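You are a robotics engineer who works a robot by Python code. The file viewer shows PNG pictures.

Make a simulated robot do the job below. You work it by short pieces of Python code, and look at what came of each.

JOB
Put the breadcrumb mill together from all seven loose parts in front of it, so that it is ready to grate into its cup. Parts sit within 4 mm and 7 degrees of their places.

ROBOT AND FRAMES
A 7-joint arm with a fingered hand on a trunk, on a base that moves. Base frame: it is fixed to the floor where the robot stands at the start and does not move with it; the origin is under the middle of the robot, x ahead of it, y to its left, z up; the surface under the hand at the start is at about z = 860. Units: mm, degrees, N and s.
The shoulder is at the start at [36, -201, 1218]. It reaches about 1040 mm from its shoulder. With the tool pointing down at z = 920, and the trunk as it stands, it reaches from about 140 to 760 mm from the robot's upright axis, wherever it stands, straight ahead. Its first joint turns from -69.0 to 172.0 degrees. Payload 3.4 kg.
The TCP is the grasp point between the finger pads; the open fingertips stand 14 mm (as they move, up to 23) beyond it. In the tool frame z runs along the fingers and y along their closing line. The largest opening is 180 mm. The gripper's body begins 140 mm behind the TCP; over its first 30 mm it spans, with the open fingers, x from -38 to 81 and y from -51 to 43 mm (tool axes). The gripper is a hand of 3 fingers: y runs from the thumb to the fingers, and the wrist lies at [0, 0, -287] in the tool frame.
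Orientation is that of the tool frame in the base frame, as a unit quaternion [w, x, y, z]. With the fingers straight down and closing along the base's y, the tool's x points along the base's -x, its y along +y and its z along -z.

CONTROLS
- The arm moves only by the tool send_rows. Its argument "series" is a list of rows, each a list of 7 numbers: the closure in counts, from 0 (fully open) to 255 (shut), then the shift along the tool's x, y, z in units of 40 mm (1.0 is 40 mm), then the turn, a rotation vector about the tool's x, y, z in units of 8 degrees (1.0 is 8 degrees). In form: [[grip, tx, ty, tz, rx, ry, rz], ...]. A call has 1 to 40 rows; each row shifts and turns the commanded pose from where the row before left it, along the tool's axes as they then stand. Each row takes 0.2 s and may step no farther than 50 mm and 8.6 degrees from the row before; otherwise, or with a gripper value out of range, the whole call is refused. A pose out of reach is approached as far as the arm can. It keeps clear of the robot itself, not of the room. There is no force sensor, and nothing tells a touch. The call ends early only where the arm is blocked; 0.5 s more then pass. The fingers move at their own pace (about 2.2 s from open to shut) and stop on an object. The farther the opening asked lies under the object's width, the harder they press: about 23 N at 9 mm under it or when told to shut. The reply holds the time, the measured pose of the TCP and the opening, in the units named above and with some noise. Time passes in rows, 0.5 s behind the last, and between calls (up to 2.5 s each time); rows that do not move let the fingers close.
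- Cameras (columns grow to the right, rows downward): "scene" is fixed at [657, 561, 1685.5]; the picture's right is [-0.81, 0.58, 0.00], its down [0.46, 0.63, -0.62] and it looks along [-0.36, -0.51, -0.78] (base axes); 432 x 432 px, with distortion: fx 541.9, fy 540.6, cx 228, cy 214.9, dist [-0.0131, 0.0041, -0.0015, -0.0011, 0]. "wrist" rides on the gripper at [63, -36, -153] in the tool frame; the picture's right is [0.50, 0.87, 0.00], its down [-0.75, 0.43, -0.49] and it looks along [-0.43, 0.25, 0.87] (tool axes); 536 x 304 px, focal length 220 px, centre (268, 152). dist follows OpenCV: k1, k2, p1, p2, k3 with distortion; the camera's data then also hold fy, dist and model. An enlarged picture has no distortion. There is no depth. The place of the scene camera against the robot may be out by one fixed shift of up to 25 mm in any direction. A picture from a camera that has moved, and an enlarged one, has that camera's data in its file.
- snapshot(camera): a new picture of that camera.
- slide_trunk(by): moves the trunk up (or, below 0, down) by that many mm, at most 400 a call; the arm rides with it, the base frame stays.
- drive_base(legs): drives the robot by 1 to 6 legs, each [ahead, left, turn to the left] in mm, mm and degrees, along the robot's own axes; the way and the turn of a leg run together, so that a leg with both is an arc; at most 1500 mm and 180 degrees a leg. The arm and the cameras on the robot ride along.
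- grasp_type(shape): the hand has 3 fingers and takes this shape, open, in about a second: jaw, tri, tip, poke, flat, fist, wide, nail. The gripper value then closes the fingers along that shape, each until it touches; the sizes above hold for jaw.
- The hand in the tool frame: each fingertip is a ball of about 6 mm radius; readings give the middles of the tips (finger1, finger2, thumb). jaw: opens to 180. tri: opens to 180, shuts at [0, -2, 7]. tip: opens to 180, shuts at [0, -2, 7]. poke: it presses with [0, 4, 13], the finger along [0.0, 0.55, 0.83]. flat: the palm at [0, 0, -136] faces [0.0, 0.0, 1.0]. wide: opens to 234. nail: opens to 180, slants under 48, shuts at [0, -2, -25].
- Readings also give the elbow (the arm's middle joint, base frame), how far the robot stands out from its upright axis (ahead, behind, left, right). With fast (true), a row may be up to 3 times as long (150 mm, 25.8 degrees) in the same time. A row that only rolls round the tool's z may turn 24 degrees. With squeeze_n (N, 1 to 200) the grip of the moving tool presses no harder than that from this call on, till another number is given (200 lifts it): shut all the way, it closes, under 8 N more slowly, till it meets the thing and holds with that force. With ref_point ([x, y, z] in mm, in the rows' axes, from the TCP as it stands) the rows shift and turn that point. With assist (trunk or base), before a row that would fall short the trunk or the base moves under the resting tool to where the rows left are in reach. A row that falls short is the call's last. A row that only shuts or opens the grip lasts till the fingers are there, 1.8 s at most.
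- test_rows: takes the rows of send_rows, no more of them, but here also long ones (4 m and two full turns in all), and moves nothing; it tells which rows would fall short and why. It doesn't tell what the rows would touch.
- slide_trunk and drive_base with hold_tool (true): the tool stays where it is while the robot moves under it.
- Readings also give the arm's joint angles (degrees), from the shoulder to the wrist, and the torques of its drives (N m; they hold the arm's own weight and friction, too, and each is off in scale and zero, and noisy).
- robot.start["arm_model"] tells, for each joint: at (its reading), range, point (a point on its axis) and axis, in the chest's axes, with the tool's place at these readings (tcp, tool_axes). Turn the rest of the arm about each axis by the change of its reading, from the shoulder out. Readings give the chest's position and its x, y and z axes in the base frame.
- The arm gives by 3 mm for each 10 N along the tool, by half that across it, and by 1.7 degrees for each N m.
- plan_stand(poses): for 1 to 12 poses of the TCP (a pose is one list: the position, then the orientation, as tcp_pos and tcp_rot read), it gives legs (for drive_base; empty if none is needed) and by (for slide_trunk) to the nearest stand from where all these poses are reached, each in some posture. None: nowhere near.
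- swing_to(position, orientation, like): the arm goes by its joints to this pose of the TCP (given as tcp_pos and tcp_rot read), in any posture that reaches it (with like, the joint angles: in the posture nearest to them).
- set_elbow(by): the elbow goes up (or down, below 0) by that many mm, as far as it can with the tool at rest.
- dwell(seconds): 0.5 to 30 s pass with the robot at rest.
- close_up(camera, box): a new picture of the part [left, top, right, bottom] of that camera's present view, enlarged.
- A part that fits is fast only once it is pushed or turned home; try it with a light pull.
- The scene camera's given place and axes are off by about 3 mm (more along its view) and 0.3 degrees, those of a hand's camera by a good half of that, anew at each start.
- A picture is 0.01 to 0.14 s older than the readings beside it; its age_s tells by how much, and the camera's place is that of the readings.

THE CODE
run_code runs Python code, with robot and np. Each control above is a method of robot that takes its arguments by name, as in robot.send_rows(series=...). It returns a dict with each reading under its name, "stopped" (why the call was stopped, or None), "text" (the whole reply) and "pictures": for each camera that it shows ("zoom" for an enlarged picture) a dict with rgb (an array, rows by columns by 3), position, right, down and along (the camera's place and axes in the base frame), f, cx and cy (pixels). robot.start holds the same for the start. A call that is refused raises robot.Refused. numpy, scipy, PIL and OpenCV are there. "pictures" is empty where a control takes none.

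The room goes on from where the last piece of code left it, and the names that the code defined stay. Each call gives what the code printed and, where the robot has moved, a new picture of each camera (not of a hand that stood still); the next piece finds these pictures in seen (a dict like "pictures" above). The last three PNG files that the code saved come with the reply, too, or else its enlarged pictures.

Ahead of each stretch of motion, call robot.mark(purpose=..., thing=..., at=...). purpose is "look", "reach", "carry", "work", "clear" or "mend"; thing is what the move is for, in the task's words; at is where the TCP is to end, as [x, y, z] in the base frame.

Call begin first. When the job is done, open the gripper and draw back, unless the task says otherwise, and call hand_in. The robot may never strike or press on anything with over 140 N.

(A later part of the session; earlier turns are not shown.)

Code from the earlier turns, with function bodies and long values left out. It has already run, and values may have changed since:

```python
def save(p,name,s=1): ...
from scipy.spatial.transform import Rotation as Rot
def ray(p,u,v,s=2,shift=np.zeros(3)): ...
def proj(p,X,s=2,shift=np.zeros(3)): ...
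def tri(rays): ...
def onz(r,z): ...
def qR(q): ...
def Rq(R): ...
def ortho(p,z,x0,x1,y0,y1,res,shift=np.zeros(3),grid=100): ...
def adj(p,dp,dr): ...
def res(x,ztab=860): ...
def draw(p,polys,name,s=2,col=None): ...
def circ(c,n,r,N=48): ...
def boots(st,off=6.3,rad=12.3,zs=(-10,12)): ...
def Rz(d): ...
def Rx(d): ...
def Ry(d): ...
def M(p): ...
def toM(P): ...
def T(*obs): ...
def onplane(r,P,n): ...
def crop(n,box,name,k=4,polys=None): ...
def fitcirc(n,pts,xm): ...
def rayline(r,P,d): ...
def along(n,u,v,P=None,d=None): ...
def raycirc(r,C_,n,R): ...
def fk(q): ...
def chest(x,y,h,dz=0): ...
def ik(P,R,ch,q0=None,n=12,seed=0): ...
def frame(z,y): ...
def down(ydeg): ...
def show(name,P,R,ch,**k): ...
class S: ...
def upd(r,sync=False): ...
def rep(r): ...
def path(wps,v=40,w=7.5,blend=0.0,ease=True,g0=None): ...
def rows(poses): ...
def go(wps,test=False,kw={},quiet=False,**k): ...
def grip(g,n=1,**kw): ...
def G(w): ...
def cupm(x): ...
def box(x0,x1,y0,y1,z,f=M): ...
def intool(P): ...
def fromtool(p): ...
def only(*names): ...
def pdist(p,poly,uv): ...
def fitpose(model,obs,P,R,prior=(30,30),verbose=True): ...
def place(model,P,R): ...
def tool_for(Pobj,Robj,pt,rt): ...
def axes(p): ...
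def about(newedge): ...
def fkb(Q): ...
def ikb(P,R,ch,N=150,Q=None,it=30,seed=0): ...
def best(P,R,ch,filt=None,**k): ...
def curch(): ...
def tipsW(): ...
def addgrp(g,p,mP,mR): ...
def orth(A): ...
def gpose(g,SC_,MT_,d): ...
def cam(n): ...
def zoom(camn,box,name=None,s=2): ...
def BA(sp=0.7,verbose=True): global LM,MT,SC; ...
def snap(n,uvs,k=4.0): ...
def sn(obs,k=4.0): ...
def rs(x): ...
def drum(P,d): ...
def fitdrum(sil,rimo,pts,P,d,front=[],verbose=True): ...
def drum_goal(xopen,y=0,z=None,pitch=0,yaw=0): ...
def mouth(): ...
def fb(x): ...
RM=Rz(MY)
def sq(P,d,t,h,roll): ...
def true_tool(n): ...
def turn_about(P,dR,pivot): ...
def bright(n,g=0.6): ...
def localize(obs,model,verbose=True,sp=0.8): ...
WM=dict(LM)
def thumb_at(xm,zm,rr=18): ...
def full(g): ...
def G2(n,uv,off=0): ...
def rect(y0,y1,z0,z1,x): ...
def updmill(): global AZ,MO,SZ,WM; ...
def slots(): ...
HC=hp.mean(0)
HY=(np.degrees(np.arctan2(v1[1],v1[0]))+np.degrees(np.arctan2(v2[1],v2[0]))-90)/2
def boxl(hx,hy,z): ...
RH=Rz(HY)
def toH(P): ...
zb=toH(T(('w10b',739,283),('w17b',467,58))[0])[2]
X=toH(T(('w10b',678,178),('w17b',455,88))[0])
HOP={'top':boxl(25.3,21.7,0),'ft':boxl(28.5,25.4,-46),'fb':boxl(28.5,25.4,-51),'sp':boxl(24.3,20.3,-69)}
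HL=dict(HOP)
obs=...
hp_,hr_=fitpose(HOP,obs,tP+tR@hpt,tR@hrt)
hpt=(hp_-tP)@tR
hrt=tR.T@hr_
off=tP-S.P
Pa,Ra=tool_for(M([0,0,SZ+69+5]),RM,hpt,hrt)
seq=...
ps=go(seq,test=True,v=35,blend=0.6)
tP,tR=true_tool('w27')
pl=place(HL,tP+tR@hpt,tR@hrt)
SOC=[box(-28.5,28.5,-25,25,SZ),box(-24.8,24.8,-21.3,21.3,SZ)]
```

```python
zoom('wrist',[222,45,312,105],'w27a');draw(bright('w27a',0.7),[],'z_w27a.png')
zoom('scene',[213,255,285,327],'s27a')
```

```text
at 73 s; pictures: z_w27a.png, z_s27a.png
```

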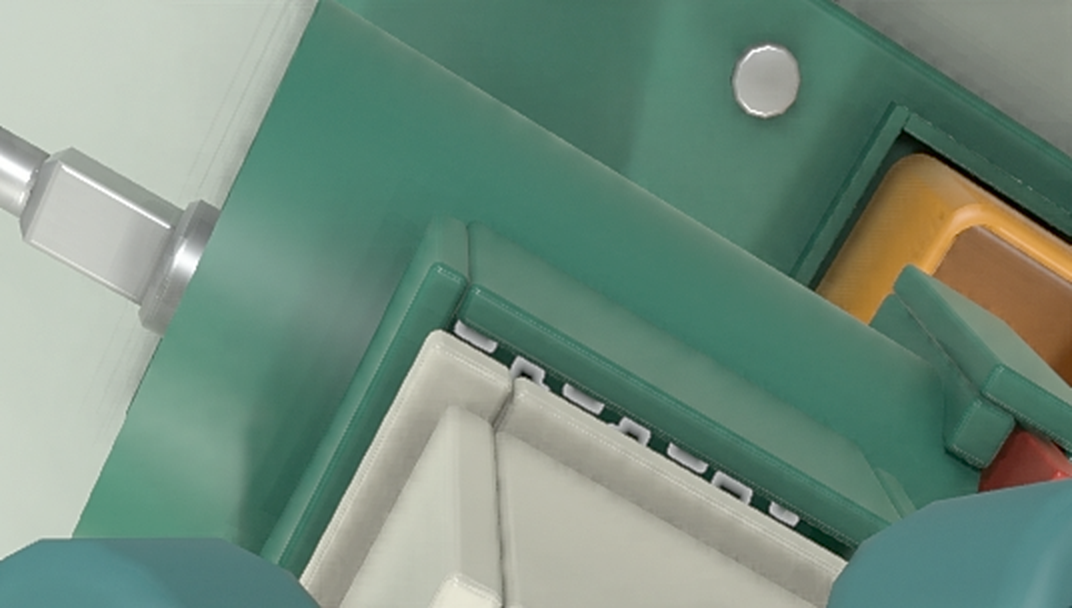

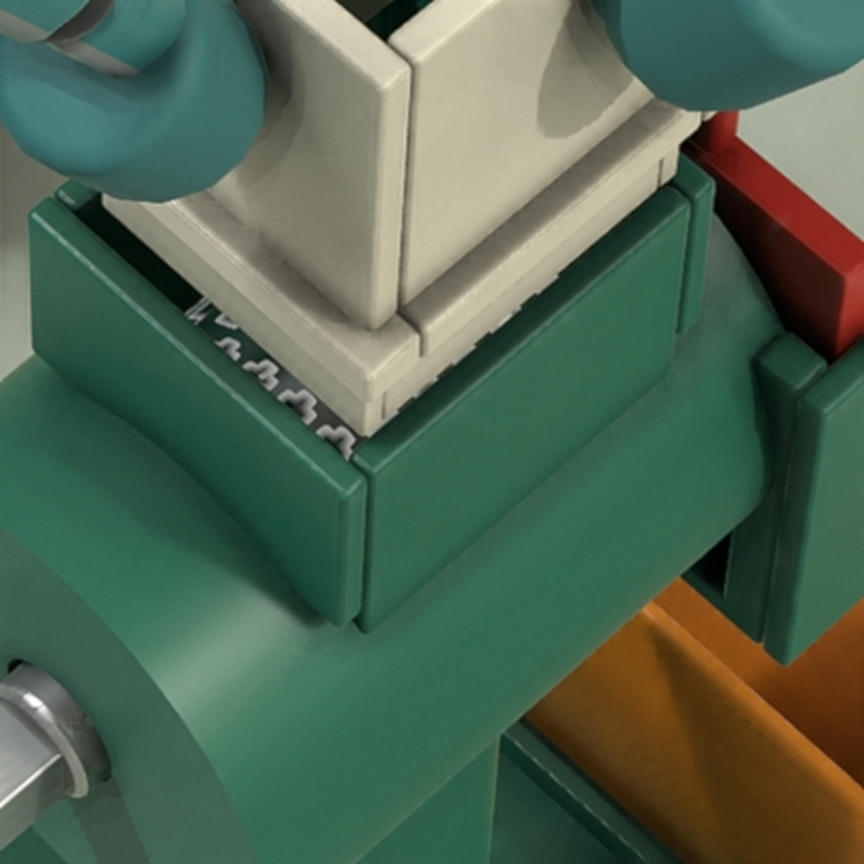

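```python
localize([('w27a','so4',[(437,261)]),('w27a','bolt3',[(766,81)]),('w27a','g3',[(1001,363)]),('w27','g4',[(769,188)])],WM,sp=1.2)
tP,tR=true_tool('w27');print('true-cmd',tP-S.P)
obs=[('s27','topA',[(422,31)]),('s27','topB',[(667,225)]),('s27','topD',[(143,250)]),('s27','topC',[(388,455)]),('s27a','spC',[(367,437)]),('s27a','spD',[(102,205)]),('s27a','spB',[(677,175)]),('s27a','ftC',[(371,379)]),
('w27a','topD',[(455,570)]),('w27','topC',[(368,458)]),('w27','topB',[(612,568)]),('w27','topA',[(752,390)]),('w27a','ftD',[(438,327)])]
hp_,hr_=fitpose(HOP,obs,tP+tR@hpt,tR@hrt);print(toM(hp_),Rot.from_matrix(RM.T@hr_).as_euler('xyz',degrees=True))
for k in 'CBAD': print(k,toM(hp_+hr_@HOP['sp'+k]))
print('bottom centre',toM(hp_+hr_@[0,0,-69]))
draw(cam('s27a'),place(HL,hp_,hr_)+SOC,'a.png');draw(cam('w27'),place(HL,hp_,hr_)+SOC,'b.png')
```

```text
loc [-0.06 -0.23  0.13 -0.01 -0.03  0.01] [ 0.1  0.2 -0.1 -0.1 -0.3  0.1  0.4 -0.1]
true-cmd [-0.88  1.58 -1.92]
dx [-0.46 -0.05 -0.44  0.33 -0.34 -0.13] res [ 0.3  0.1  0.   0.1 -0.  -0.3 -0.4  0.  -0.4  0.1 -0.  -0.  -0.  -0.2  0.4 -0.1 -0.2  0.   0.  -0.   0.2  0.  -0.3 -0.7  0.1  1.1] sd [0.16 0.14 0.25 0.22 0.2  0.23]
[  -1.09    1.74 1139.69] [ 0.05 -0.25 -0.19]
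C [  23.58   22.02 1070.82]
B [ -25.02   22.18 1070.61]
A [ -25.16  -18.42 1070.57]
D [  23.44  -18.58 1070.78]
bottom centre [  -0.79    1.8  1070.7 ]
at 73 s; pictures: a.png, b.png
```

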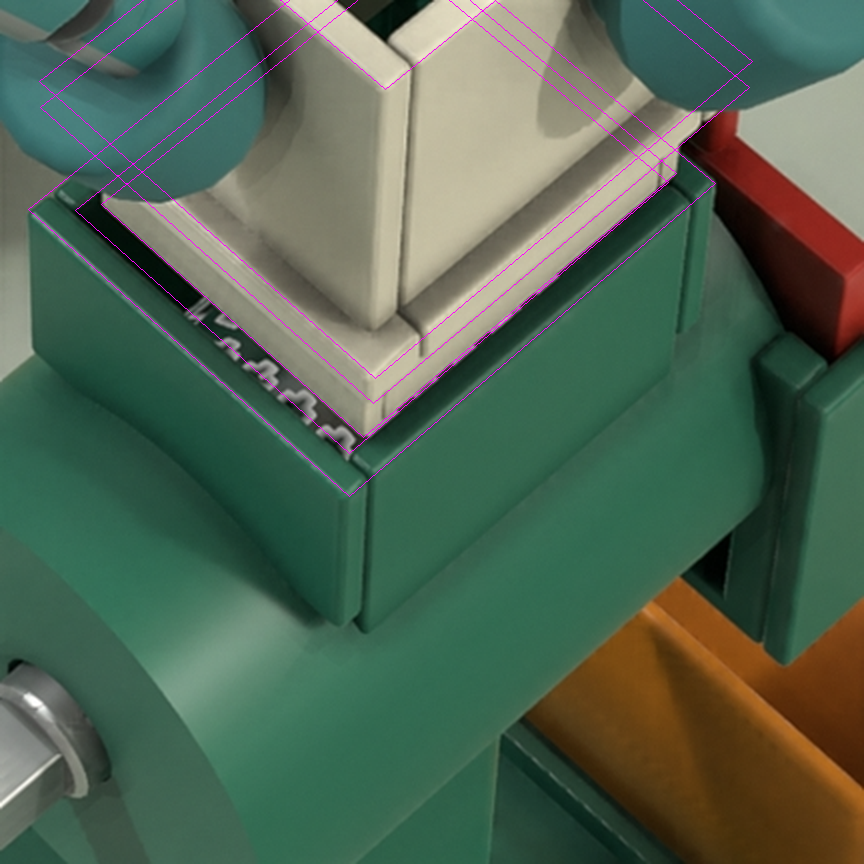

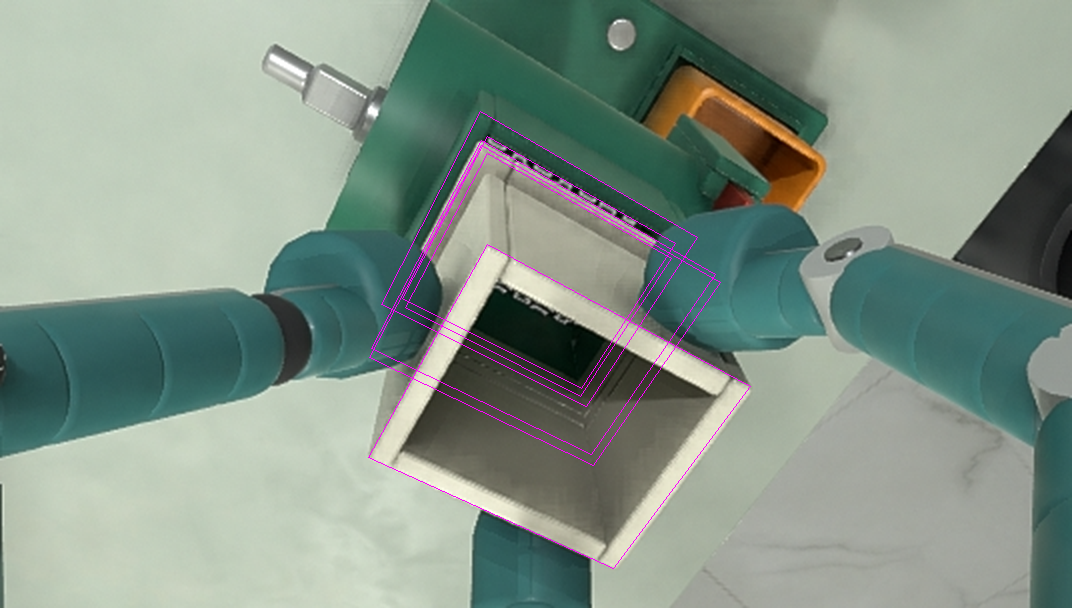

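```python
hpt=(hp_-tP)@tR;hrt=tR.T@hr_
r=go([(S.P+RM@[0.8,-1.7,-1.2],Rz(0.2)@S.R,255)],v=2)
zoom('wrist',[222,45,312,105],'w28a');zoom('scene',[213,255,285,327],'s28a')
draw(bright('w28a',0.7),[],'z_w28a.png');goal=place(HL,M([0,0,SZ+69]),RM);draw(cam('s28a'),goal[3:],'b.png');only('z_s28a.png')
```

```text
t 74.3 stop None tcp [423.9, 255.7, 1133.0] err [ 0.5 -0.  -0.7] [-0.21  0.13  0.25] w 42.7 
  tips [[24.9, 15.7, 7.5], [-25.8, 16.4, 6.8], [0.7, -22.1, 5.8]] 
  q [121.9, 6.1, -100.3, 75.0, -58.8, 92.3, 63.7] elb [354.5, -90.9, 1396.5] tq [21.62, 2.55, 7.96, -4.57, 0.84, 0.11, -0.05]
at 74 s; pictures: scene, wrist, z_w28a.png, b.png, z_s28a.png
```

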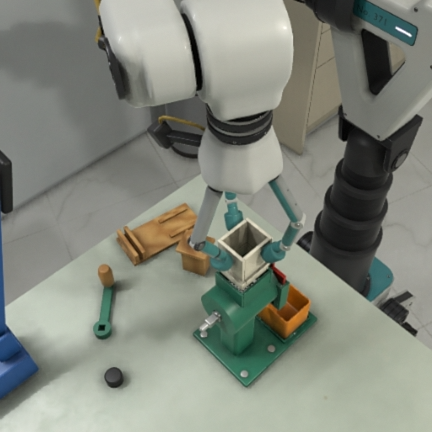

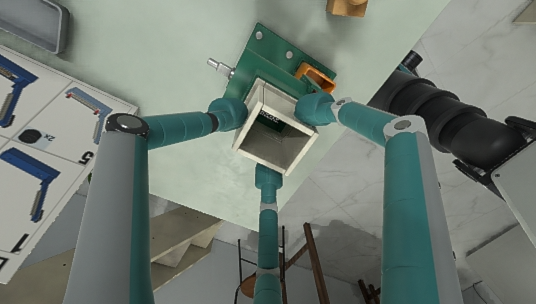

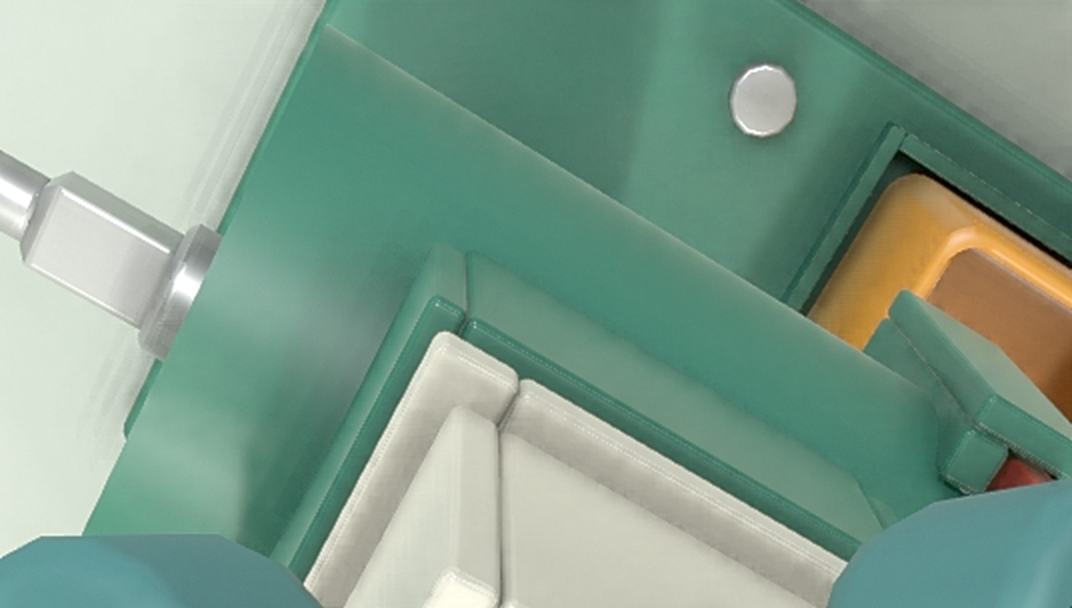

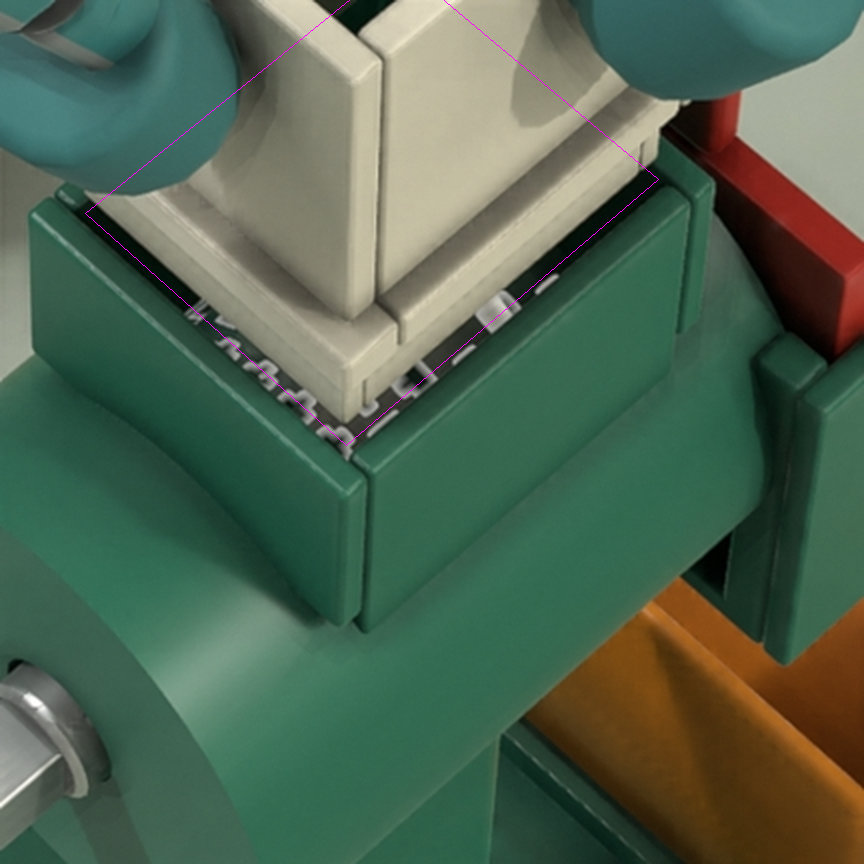

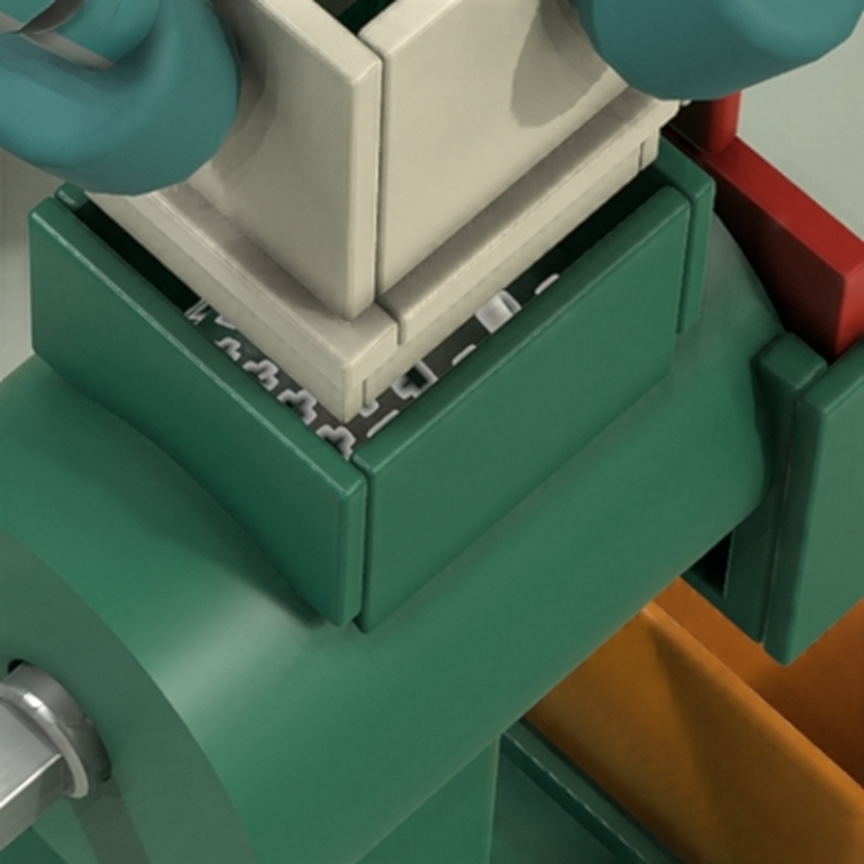

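```python
localize([('w28a','so4',[(435,294)]),('w28a','bolt3',[(763,101)]),('w28a','g3',[(993,393)])],WM,sp=1.2)
tP,tR=true_tool('w28a');print('true-cmd',tP-S.P)
obs=[('s28a','spC',[(344,424)]),('s28a','spB',[(658,160)]),('s28a','ftC',[(349,367)]),('s28a','topC',[(360,82)]),('w28a','topD',[(455,568)]),('w28a','ftD',[(441,329)])]
hp_,hr_=fitpose(HOP,obs,tP+tR@hpt,tR@hrt,prior=(0.7,0.25));print(toM(hp_),Rot.from_matrix(RM.T@hr_).as_euler('xyz',degrees=True))
b=toM(hp_+hr_@[0,0,-69]);print('bottom centre',b)
cor=RM@[-b[0],-b[1],0];dz=SZ+51-hp_[2]
if max(abs(b[0]),abs(b[1]))<1.5:
    r=go([(S.P+cor+[0,0,-0.7],None,255,1.2),(S.P+cor+[0,0,-6],None,255,2.5),(S.P+cor+[0,0,dz],None,255,5)])
    zoom('wrist',[205,45,335,185],'w29');zoom('scene',[205,225,295,315],'s29')
    goal=place(HL,M([0,0,SZ+51]),RM);draw(cam('s29'),goal[:3],'b.png');draw(cam('w29'),goal[:2],'a.png');only('z_s29.png','a.png','b.png')
```

```text
loc [-1.64  0.31  0.02 -0.02 -0.    0.  ] [ 0.1  0.1  0.  -0.1 -0.1  0.1]
true-cmd [-0.43  0.53 -0.6 ]
dx [-0.08 -0.07 -0.3  -0.03  0.26 -0.02] res [-0.3  0.3 -0.5  0.   0.3 -0.  -0.1 -0.2 -0.   0.   0.1  1. ] sd [0.21 0.22 0.4  0.21 0.24 0.21]
[  -0.09   -1.17 1139.52] [0.09 0.   0.16]
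bottom centre [  -0.09   -1.06 1070.52]
t 76.2 stop None tcp [426.2, 258.2, 1120.6] err [2.9 1.4 7.4] [ 0.11  0.15 -0.08] w 45.8 
  tips [[25.5, 10.1, 4.9], [-25.3, 10.5, 4.0], [-0.1, -25.0, 5.4]] 
  q [120.8, 6.1, -100.7, 75.3, -59.6, 91.1, 63.8] elb [359.0, -87.3, 1387.2] tq [13.55, -3.14, 2.86, 1.7, 1.57, 0.76, 0.0]
at 76 s; pictures: scene, wrist, z_s29.png, a.png, b.png
```

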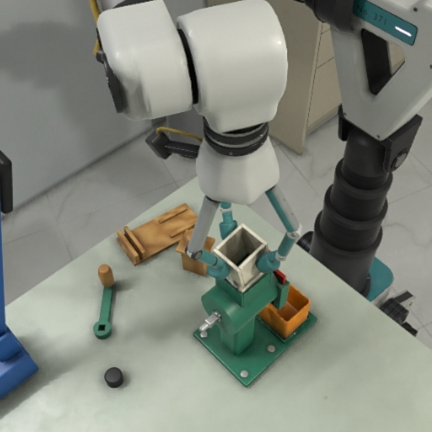

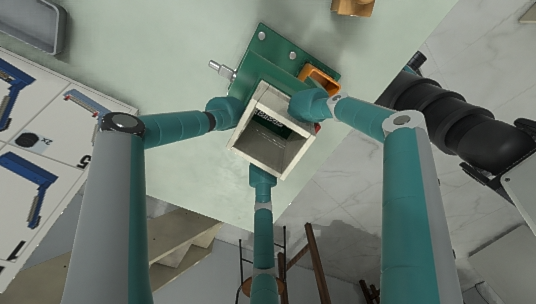

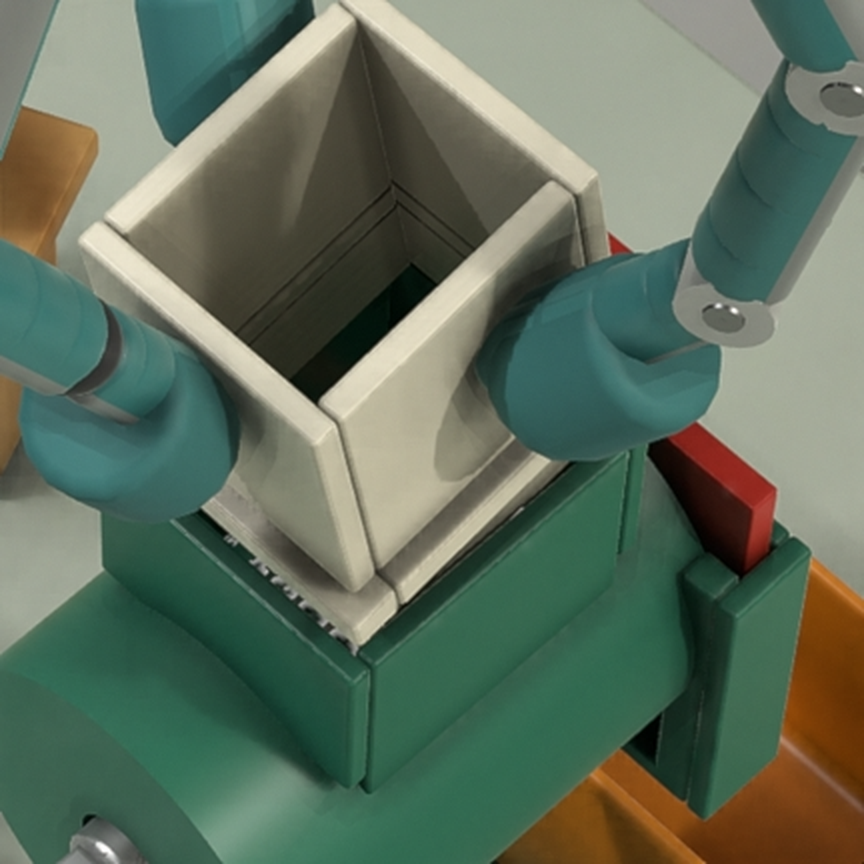

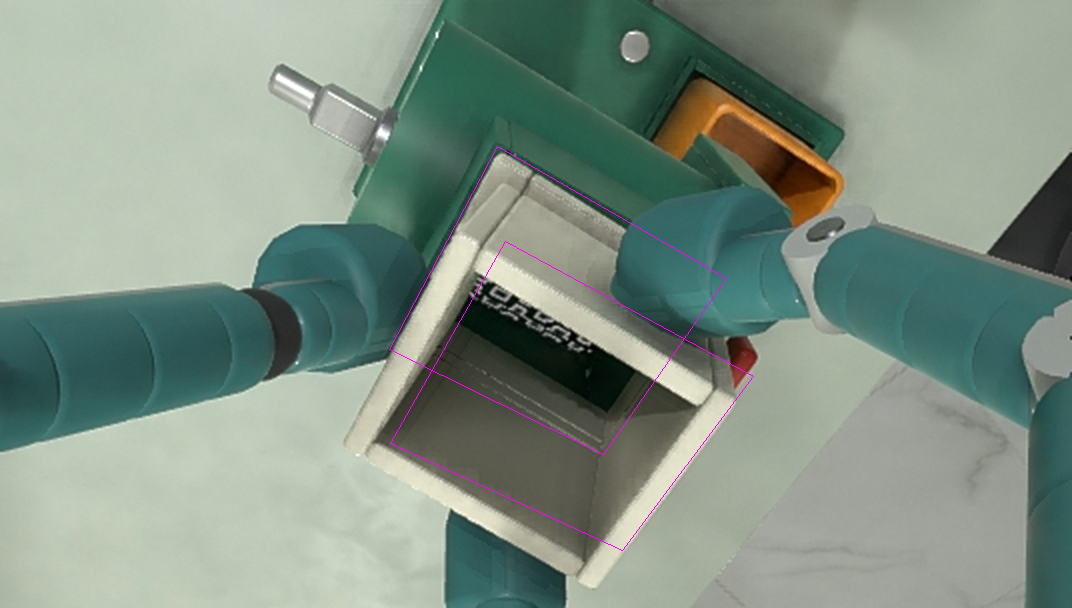

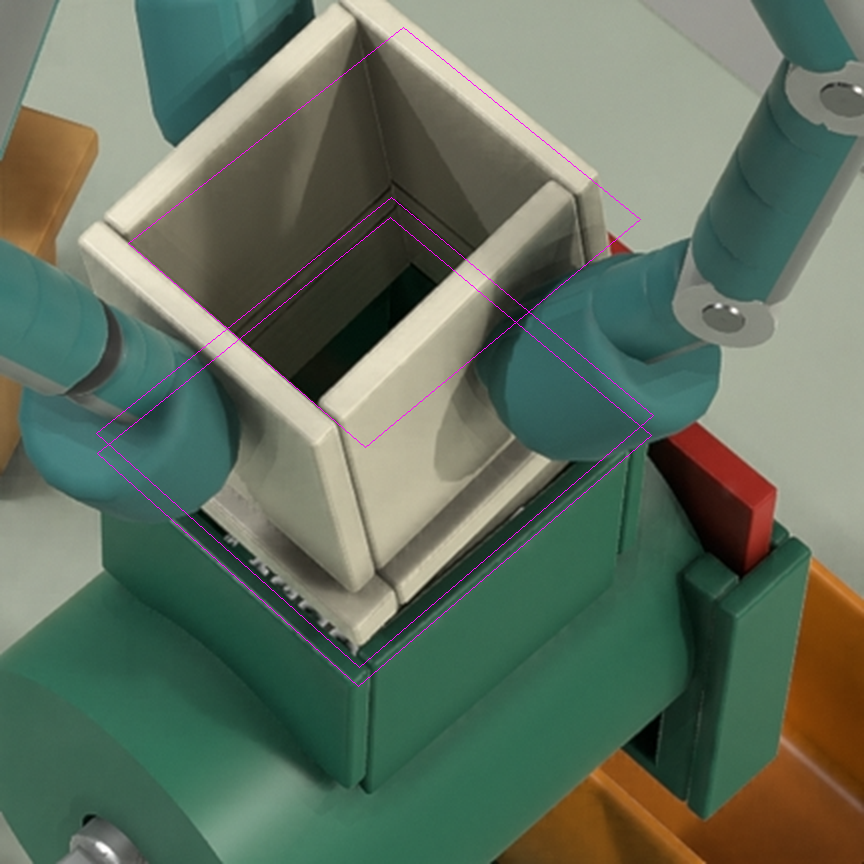

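```python
robot.mark(purpose='mend',thing='hopper',at=list(M([5,0,1113])))
r=go([(S.P+[0,0,12.5],None,255),(None,None,255)],v=5)
zoom('wrist',[205,45,335,185],'w30');zoom('scene',[205,220,295,310],'s30');zoom('wrist',[222,45,312,105],'w30a');draw(bright('w30a',0.7),[],'z_w30a.png')
only('z_w30.png','z_s30.png')
```

```text
t 77.2 stop None tcp [423.3, 256.9, 1126.2] err [-0.   0.1  0.5] [ 0.04  0.07 -0.  ] w 45.4 
  tips [[24.4, 10.2, 5.1], [-25.4, 10.7, 6.3], [0.1, -23.1, 4.3]] 
  q [121.2, 6.3, -100.4, 75.6, -59.4, 91.4, 64.1] elb [356.5, -88.5, 1388.4] tq [21.82, 1.15, 7.58, -3.35, 1.22, 0.2, -0.01]
at 77 s; pictures: scene, wrist, z_w30a.png, z_w30.png, z_s30.png
```

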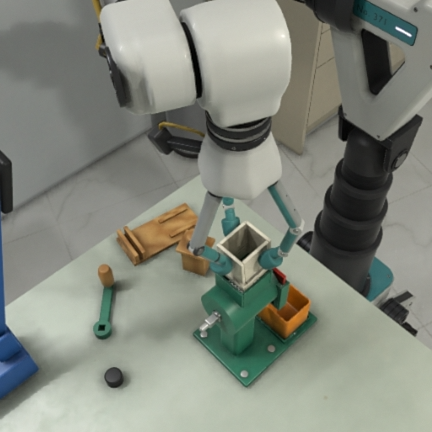

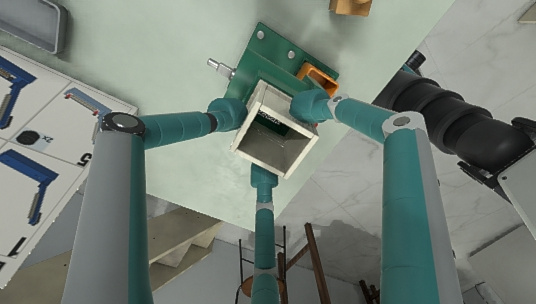

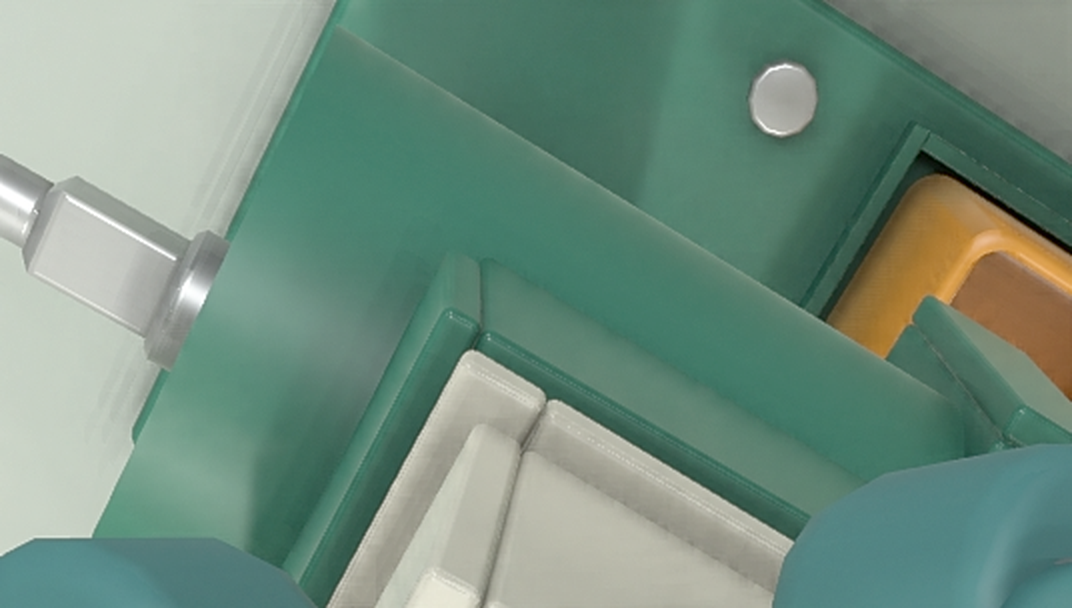

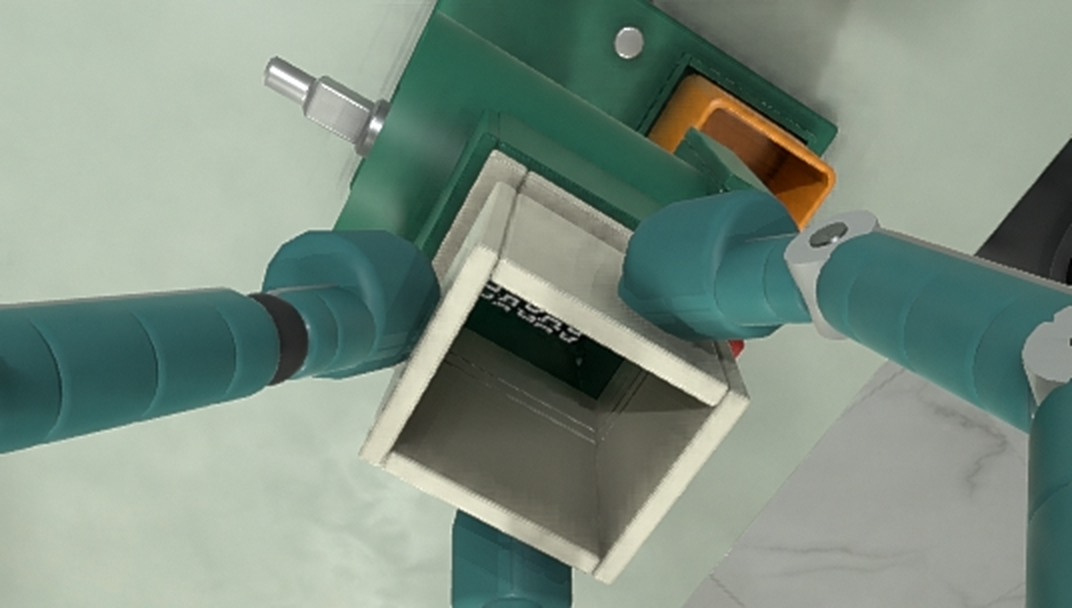

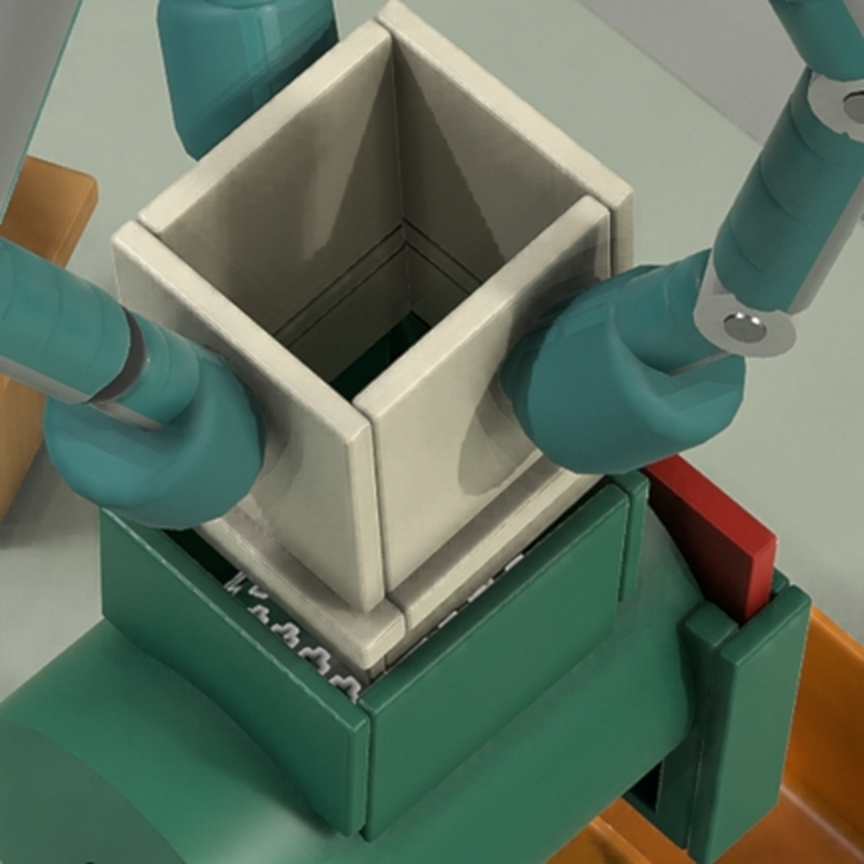

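```python
localize([('w30a','so4',[(448,308)]),('w30a','bolt3',[(783,100)]),('w30a','g3',[(1020,405)])],WM,sp=1.2)
tP,tR=true_tool('w30a');print('true-cmd',tP-S.P)
obs=[('s30','topA',[(391,-3)]),('s30','topB',[(634,193)]),('s30','topD',[(109,239)]),('s30','topC',[(352,447)]),('s30','ftC',[(365,653)]),
('w30a','topD',[(428,567)]),('w30','topC',[(359,455)]),('w30','topB',[(609,586)]),('w30','topA',[(750,400)]),('w30a','ftD',[(470,348)])]
hp_,hr_=fitpose(HOP,obs,tP+tR@hpt,tR@hrt);print(toM(hp_),Rot.from_matrix(RM.T@hr_).as_euler('xyz',degrees=True))
for k in 'CBAD': print(k,toM(hp_+hr_@HOP['sp'+k]))
print('bottom centre',toM(hp_+hr_@[0,0,-69]),'tips in hopper',(np.array(tipsW())-hp_)@hr_)
draw(cam('s30'),place(HL,hp_,hr_)+SOC,'a.png');draw(cam('w30'),place(HL,hp_,hr_)+SOC,'b.png')
```

```text
loc [ 0.44  0.29 -0.33  0.01 -0.05  0.  ] [ 0.2  0.1 -0.2 -0.1 -0.   0. ]
true-cmd [0.46 0.27 0.23]
dx [ 1.79  0.5   3.08 -2.21  5.31  0.17] res [-0.   0.   0.   0.1  0.2 -0.4  0.1 -0.2  0.1 -0.5 -0.1 -0.  -0.1  0.1 -0.4 -0.8 -0.3 -0.3  0.1  0.2] sd [0.16 0.15 0.31 0.45 0.34 0.26]
[   2.76   -0.21 1135.74] [-1.05  5.19  0.17]
C [  20.63   18.87 1064.46]
B [ -27.77   18.73 1068.86]
A [ -27.58  -21.86 1069.6 ]
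D [  20.82  -21.72 1065.2 ]
bottom centre [  -3.47   -1.5  1067.03] tips in hopper [[ -5.86 -24.27 -15.33]
 [ -5.88  25.55 -15.47]
 [ 27.56  -0.3  -12.31]]
at 77 s; pictures: a.png, b.png
```

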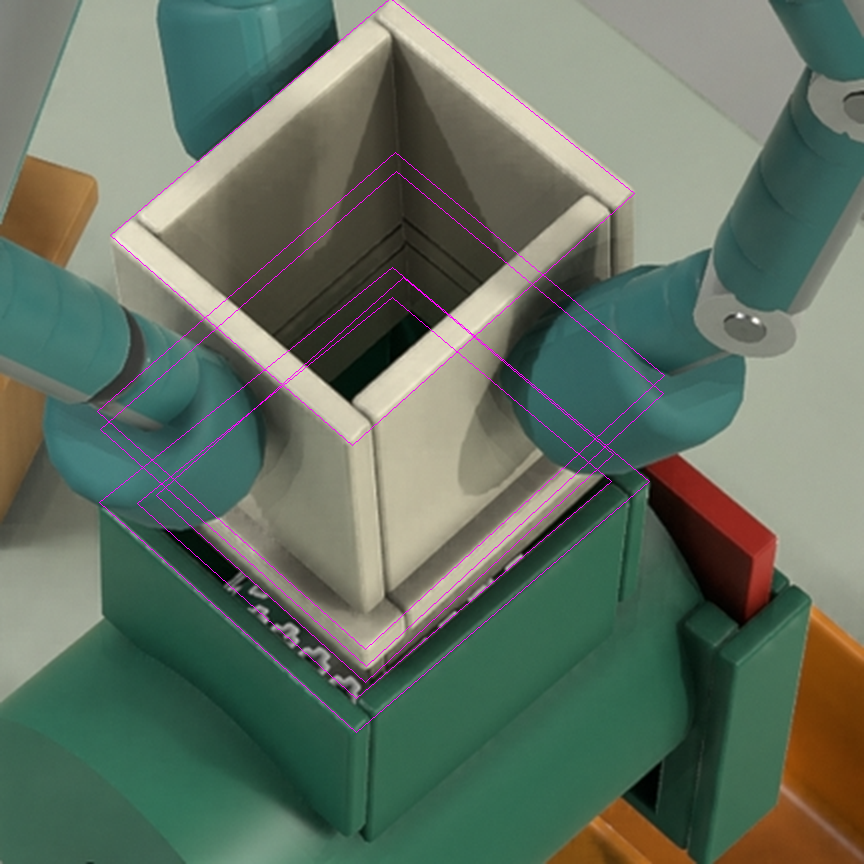

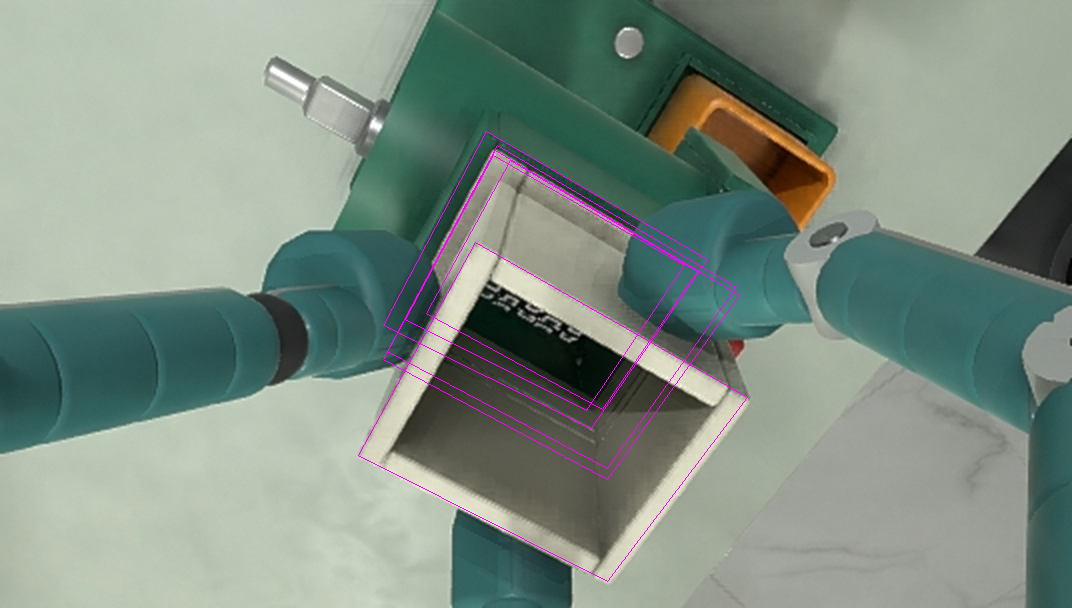

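```python
hpt=(hp_-tP)@tR;hrt=tR.T@hr_;off=tP-S.P;dRo=tR@S.R.T
def hop_pose(edge_x,edge_z,tilt,y=0):
    Ro=RM@Ry(tilt);Po=M([edge_x,y,edge_z])-Ro@np.array([24.3,0,-69]);P,R=tool_for(Po,Ro,hpt,hrt);return P-off,dRo.T@R
a1=hop_pose(25.3,SZ-2.4,4.0);a2=hop_pose(25.4,SZ-4.5,3.0);a3=hop_pose(24.9,SZ-6.5,0.8)
r=go([(*a1,255,2.5),(*a2,255,1.5),(*a3,255,1.5)],w=1.5)
zoom('wrist',[205,45,335,185],'w31');zoom('scene',[205,220,295,310],'s31');zoom('wrist',[222,45,312,105],'w31a');draw(bright('w31a',0.7),[],'z_w31a.png')
tP,tR=true_tool('w31');pl=place(HL,tP+tR@hpt,tR@hrt);draw(cam('s31'),pl+SOC,'a.png')
only('z_w31.png','z_s31.png','a.png')
```

```text
t 79.0 stop None tcp [423.5, 258.1, 1124.9] err [0.7 1.  3.7] [0.1  0.15 0.12] w 45.3 
  tips [[25.1, 10.0, 5.9], [-25.4, 10.7, 6.3], [-0.2, -24.2, 5.1]] 
  q [122.5, 7.9, -100.1, 80.2, -62.0, 87.9, 67.0] elb [354.5, -102.4, 1398.6] tq [16.95, -0.57, 4.94, -1.12, 1.0, 0.31, 0.03]
at 79 s; pictures: scene, wrist, z_w31.png, z_s31.png, a.png
```

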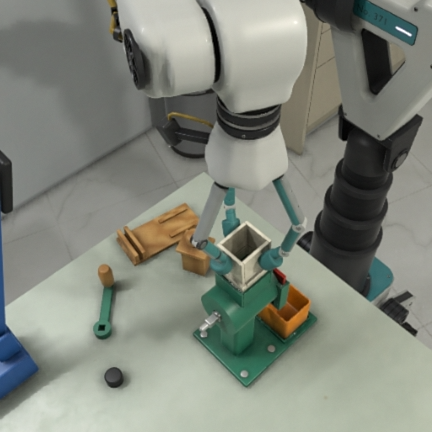

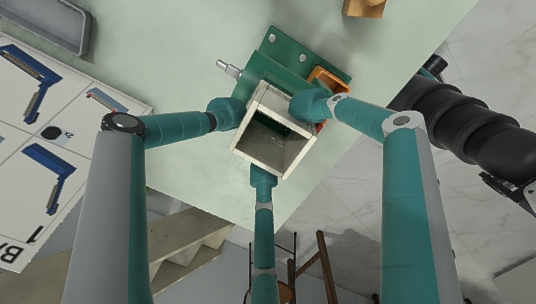

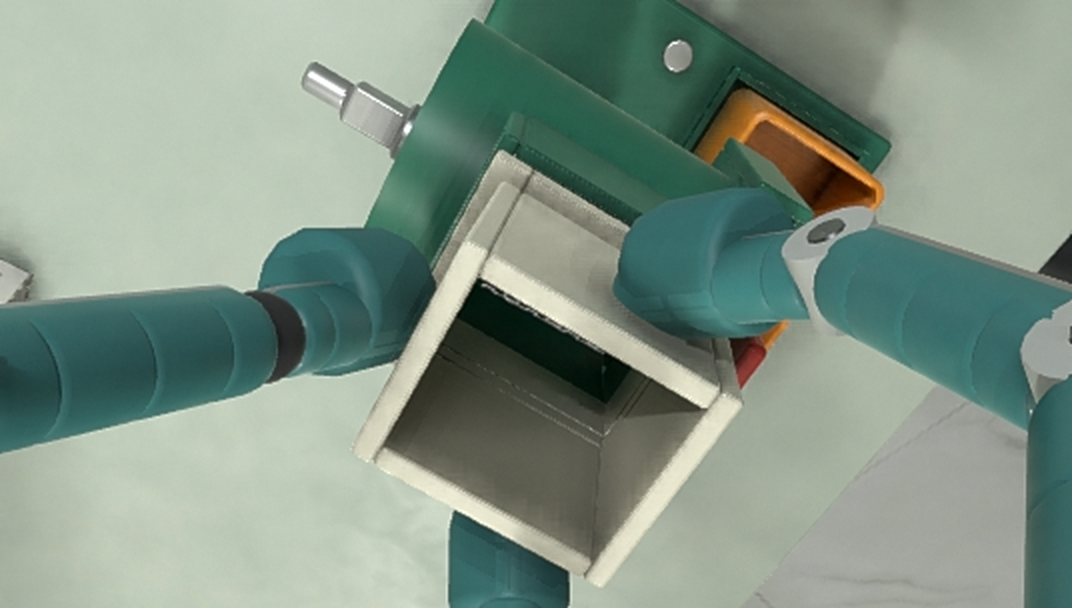

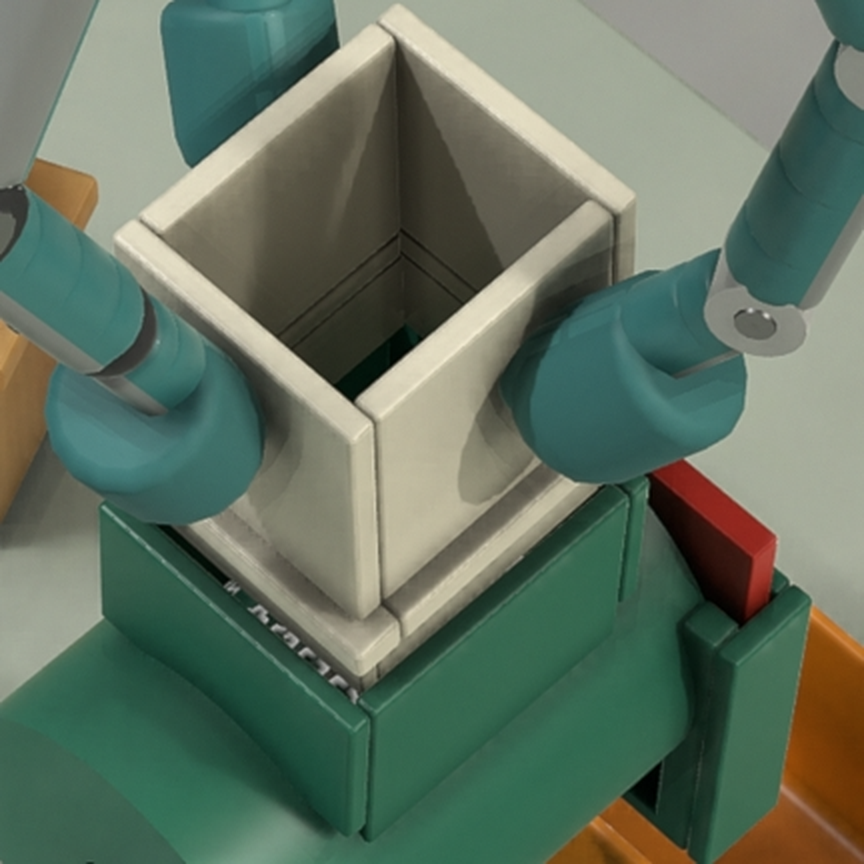

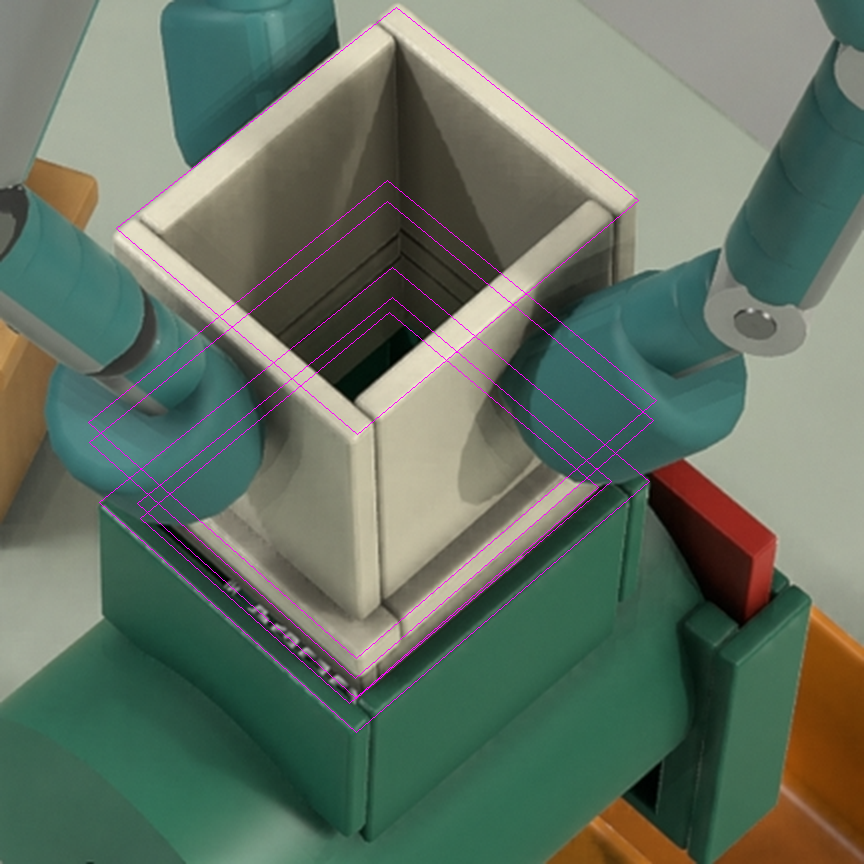

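```python
obs=[('s31','topA',[(396,2)]),('s31','topB',[(636,197)]),('s31','topD',[(112,235)]),('s31','topC',[(356,443)]),('s31','ftC',[(360,657)]),
('w31','topD',[(468,236)]),('w31','topC',[(352,452)]),('w31','topB',[(599,588)]),('w31','topA',[(745,404)]),('w31','ftD',[(499,149)])]
localize([('w31','bolt3',[(677,56)]),('w31','so4',[(508,134)]),('w31','g4',[(812,214)])],WM,sp=1.2)
tP,tR=true_tool('w31');print('true-cmd',tP-S.P)
hp_,hr_=fitpose(HOP,obs,tP+tR@hpt,tR@hrt);print(toM(hp_),Rot.from_matrix(RM.T@hr_).as_euler('xyz',degrees=True))
for k in 'CBAD': print(k,toM(hp_+hr_@HOP['sp'+k]))
zoom('scene',[213,245,285,317],'s31a');draw(bright('s31a',0.7),[],'a.png')
zoom('wrist',[235,95,325,155],'w31b');draw(bright('w31b',0.6),[],'b.png');only('z_w31a.png','a.png','b.png')
```

```text
loc [ 0.06  0.46  1.22  0.   -0.01 -0.  ] [-0.1 -0.1 -0.1 -0.   0.2  0.2]
true-cmd [0.73 0.48 5.34]
dx [ 1.21  0.62  0.78 -1.    2.35 -0.17] res [-0.2 -0.   0.1  0.2  0.1 -0.3 -0.3 -0.   0.  -0.2  0.   0.7 -0.1 -0.   0.1 -0.4 -0.5 -0.2  0.1  0.5] sd [0.15 0.15 0.27 0.47 0.33 0.25]
[   3.17    0.59 1136.77] [-0.6   3.39 -0.12]
C [  23.37   20.12 1066.25]
B [ -25.14   20.22 1069.12]
A [ -25.2   -20.37 1069.55]
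D [  23.31  -20.47 1066.67]
at 79 s; pictures: z_w31a.png, a.png, b.png
```

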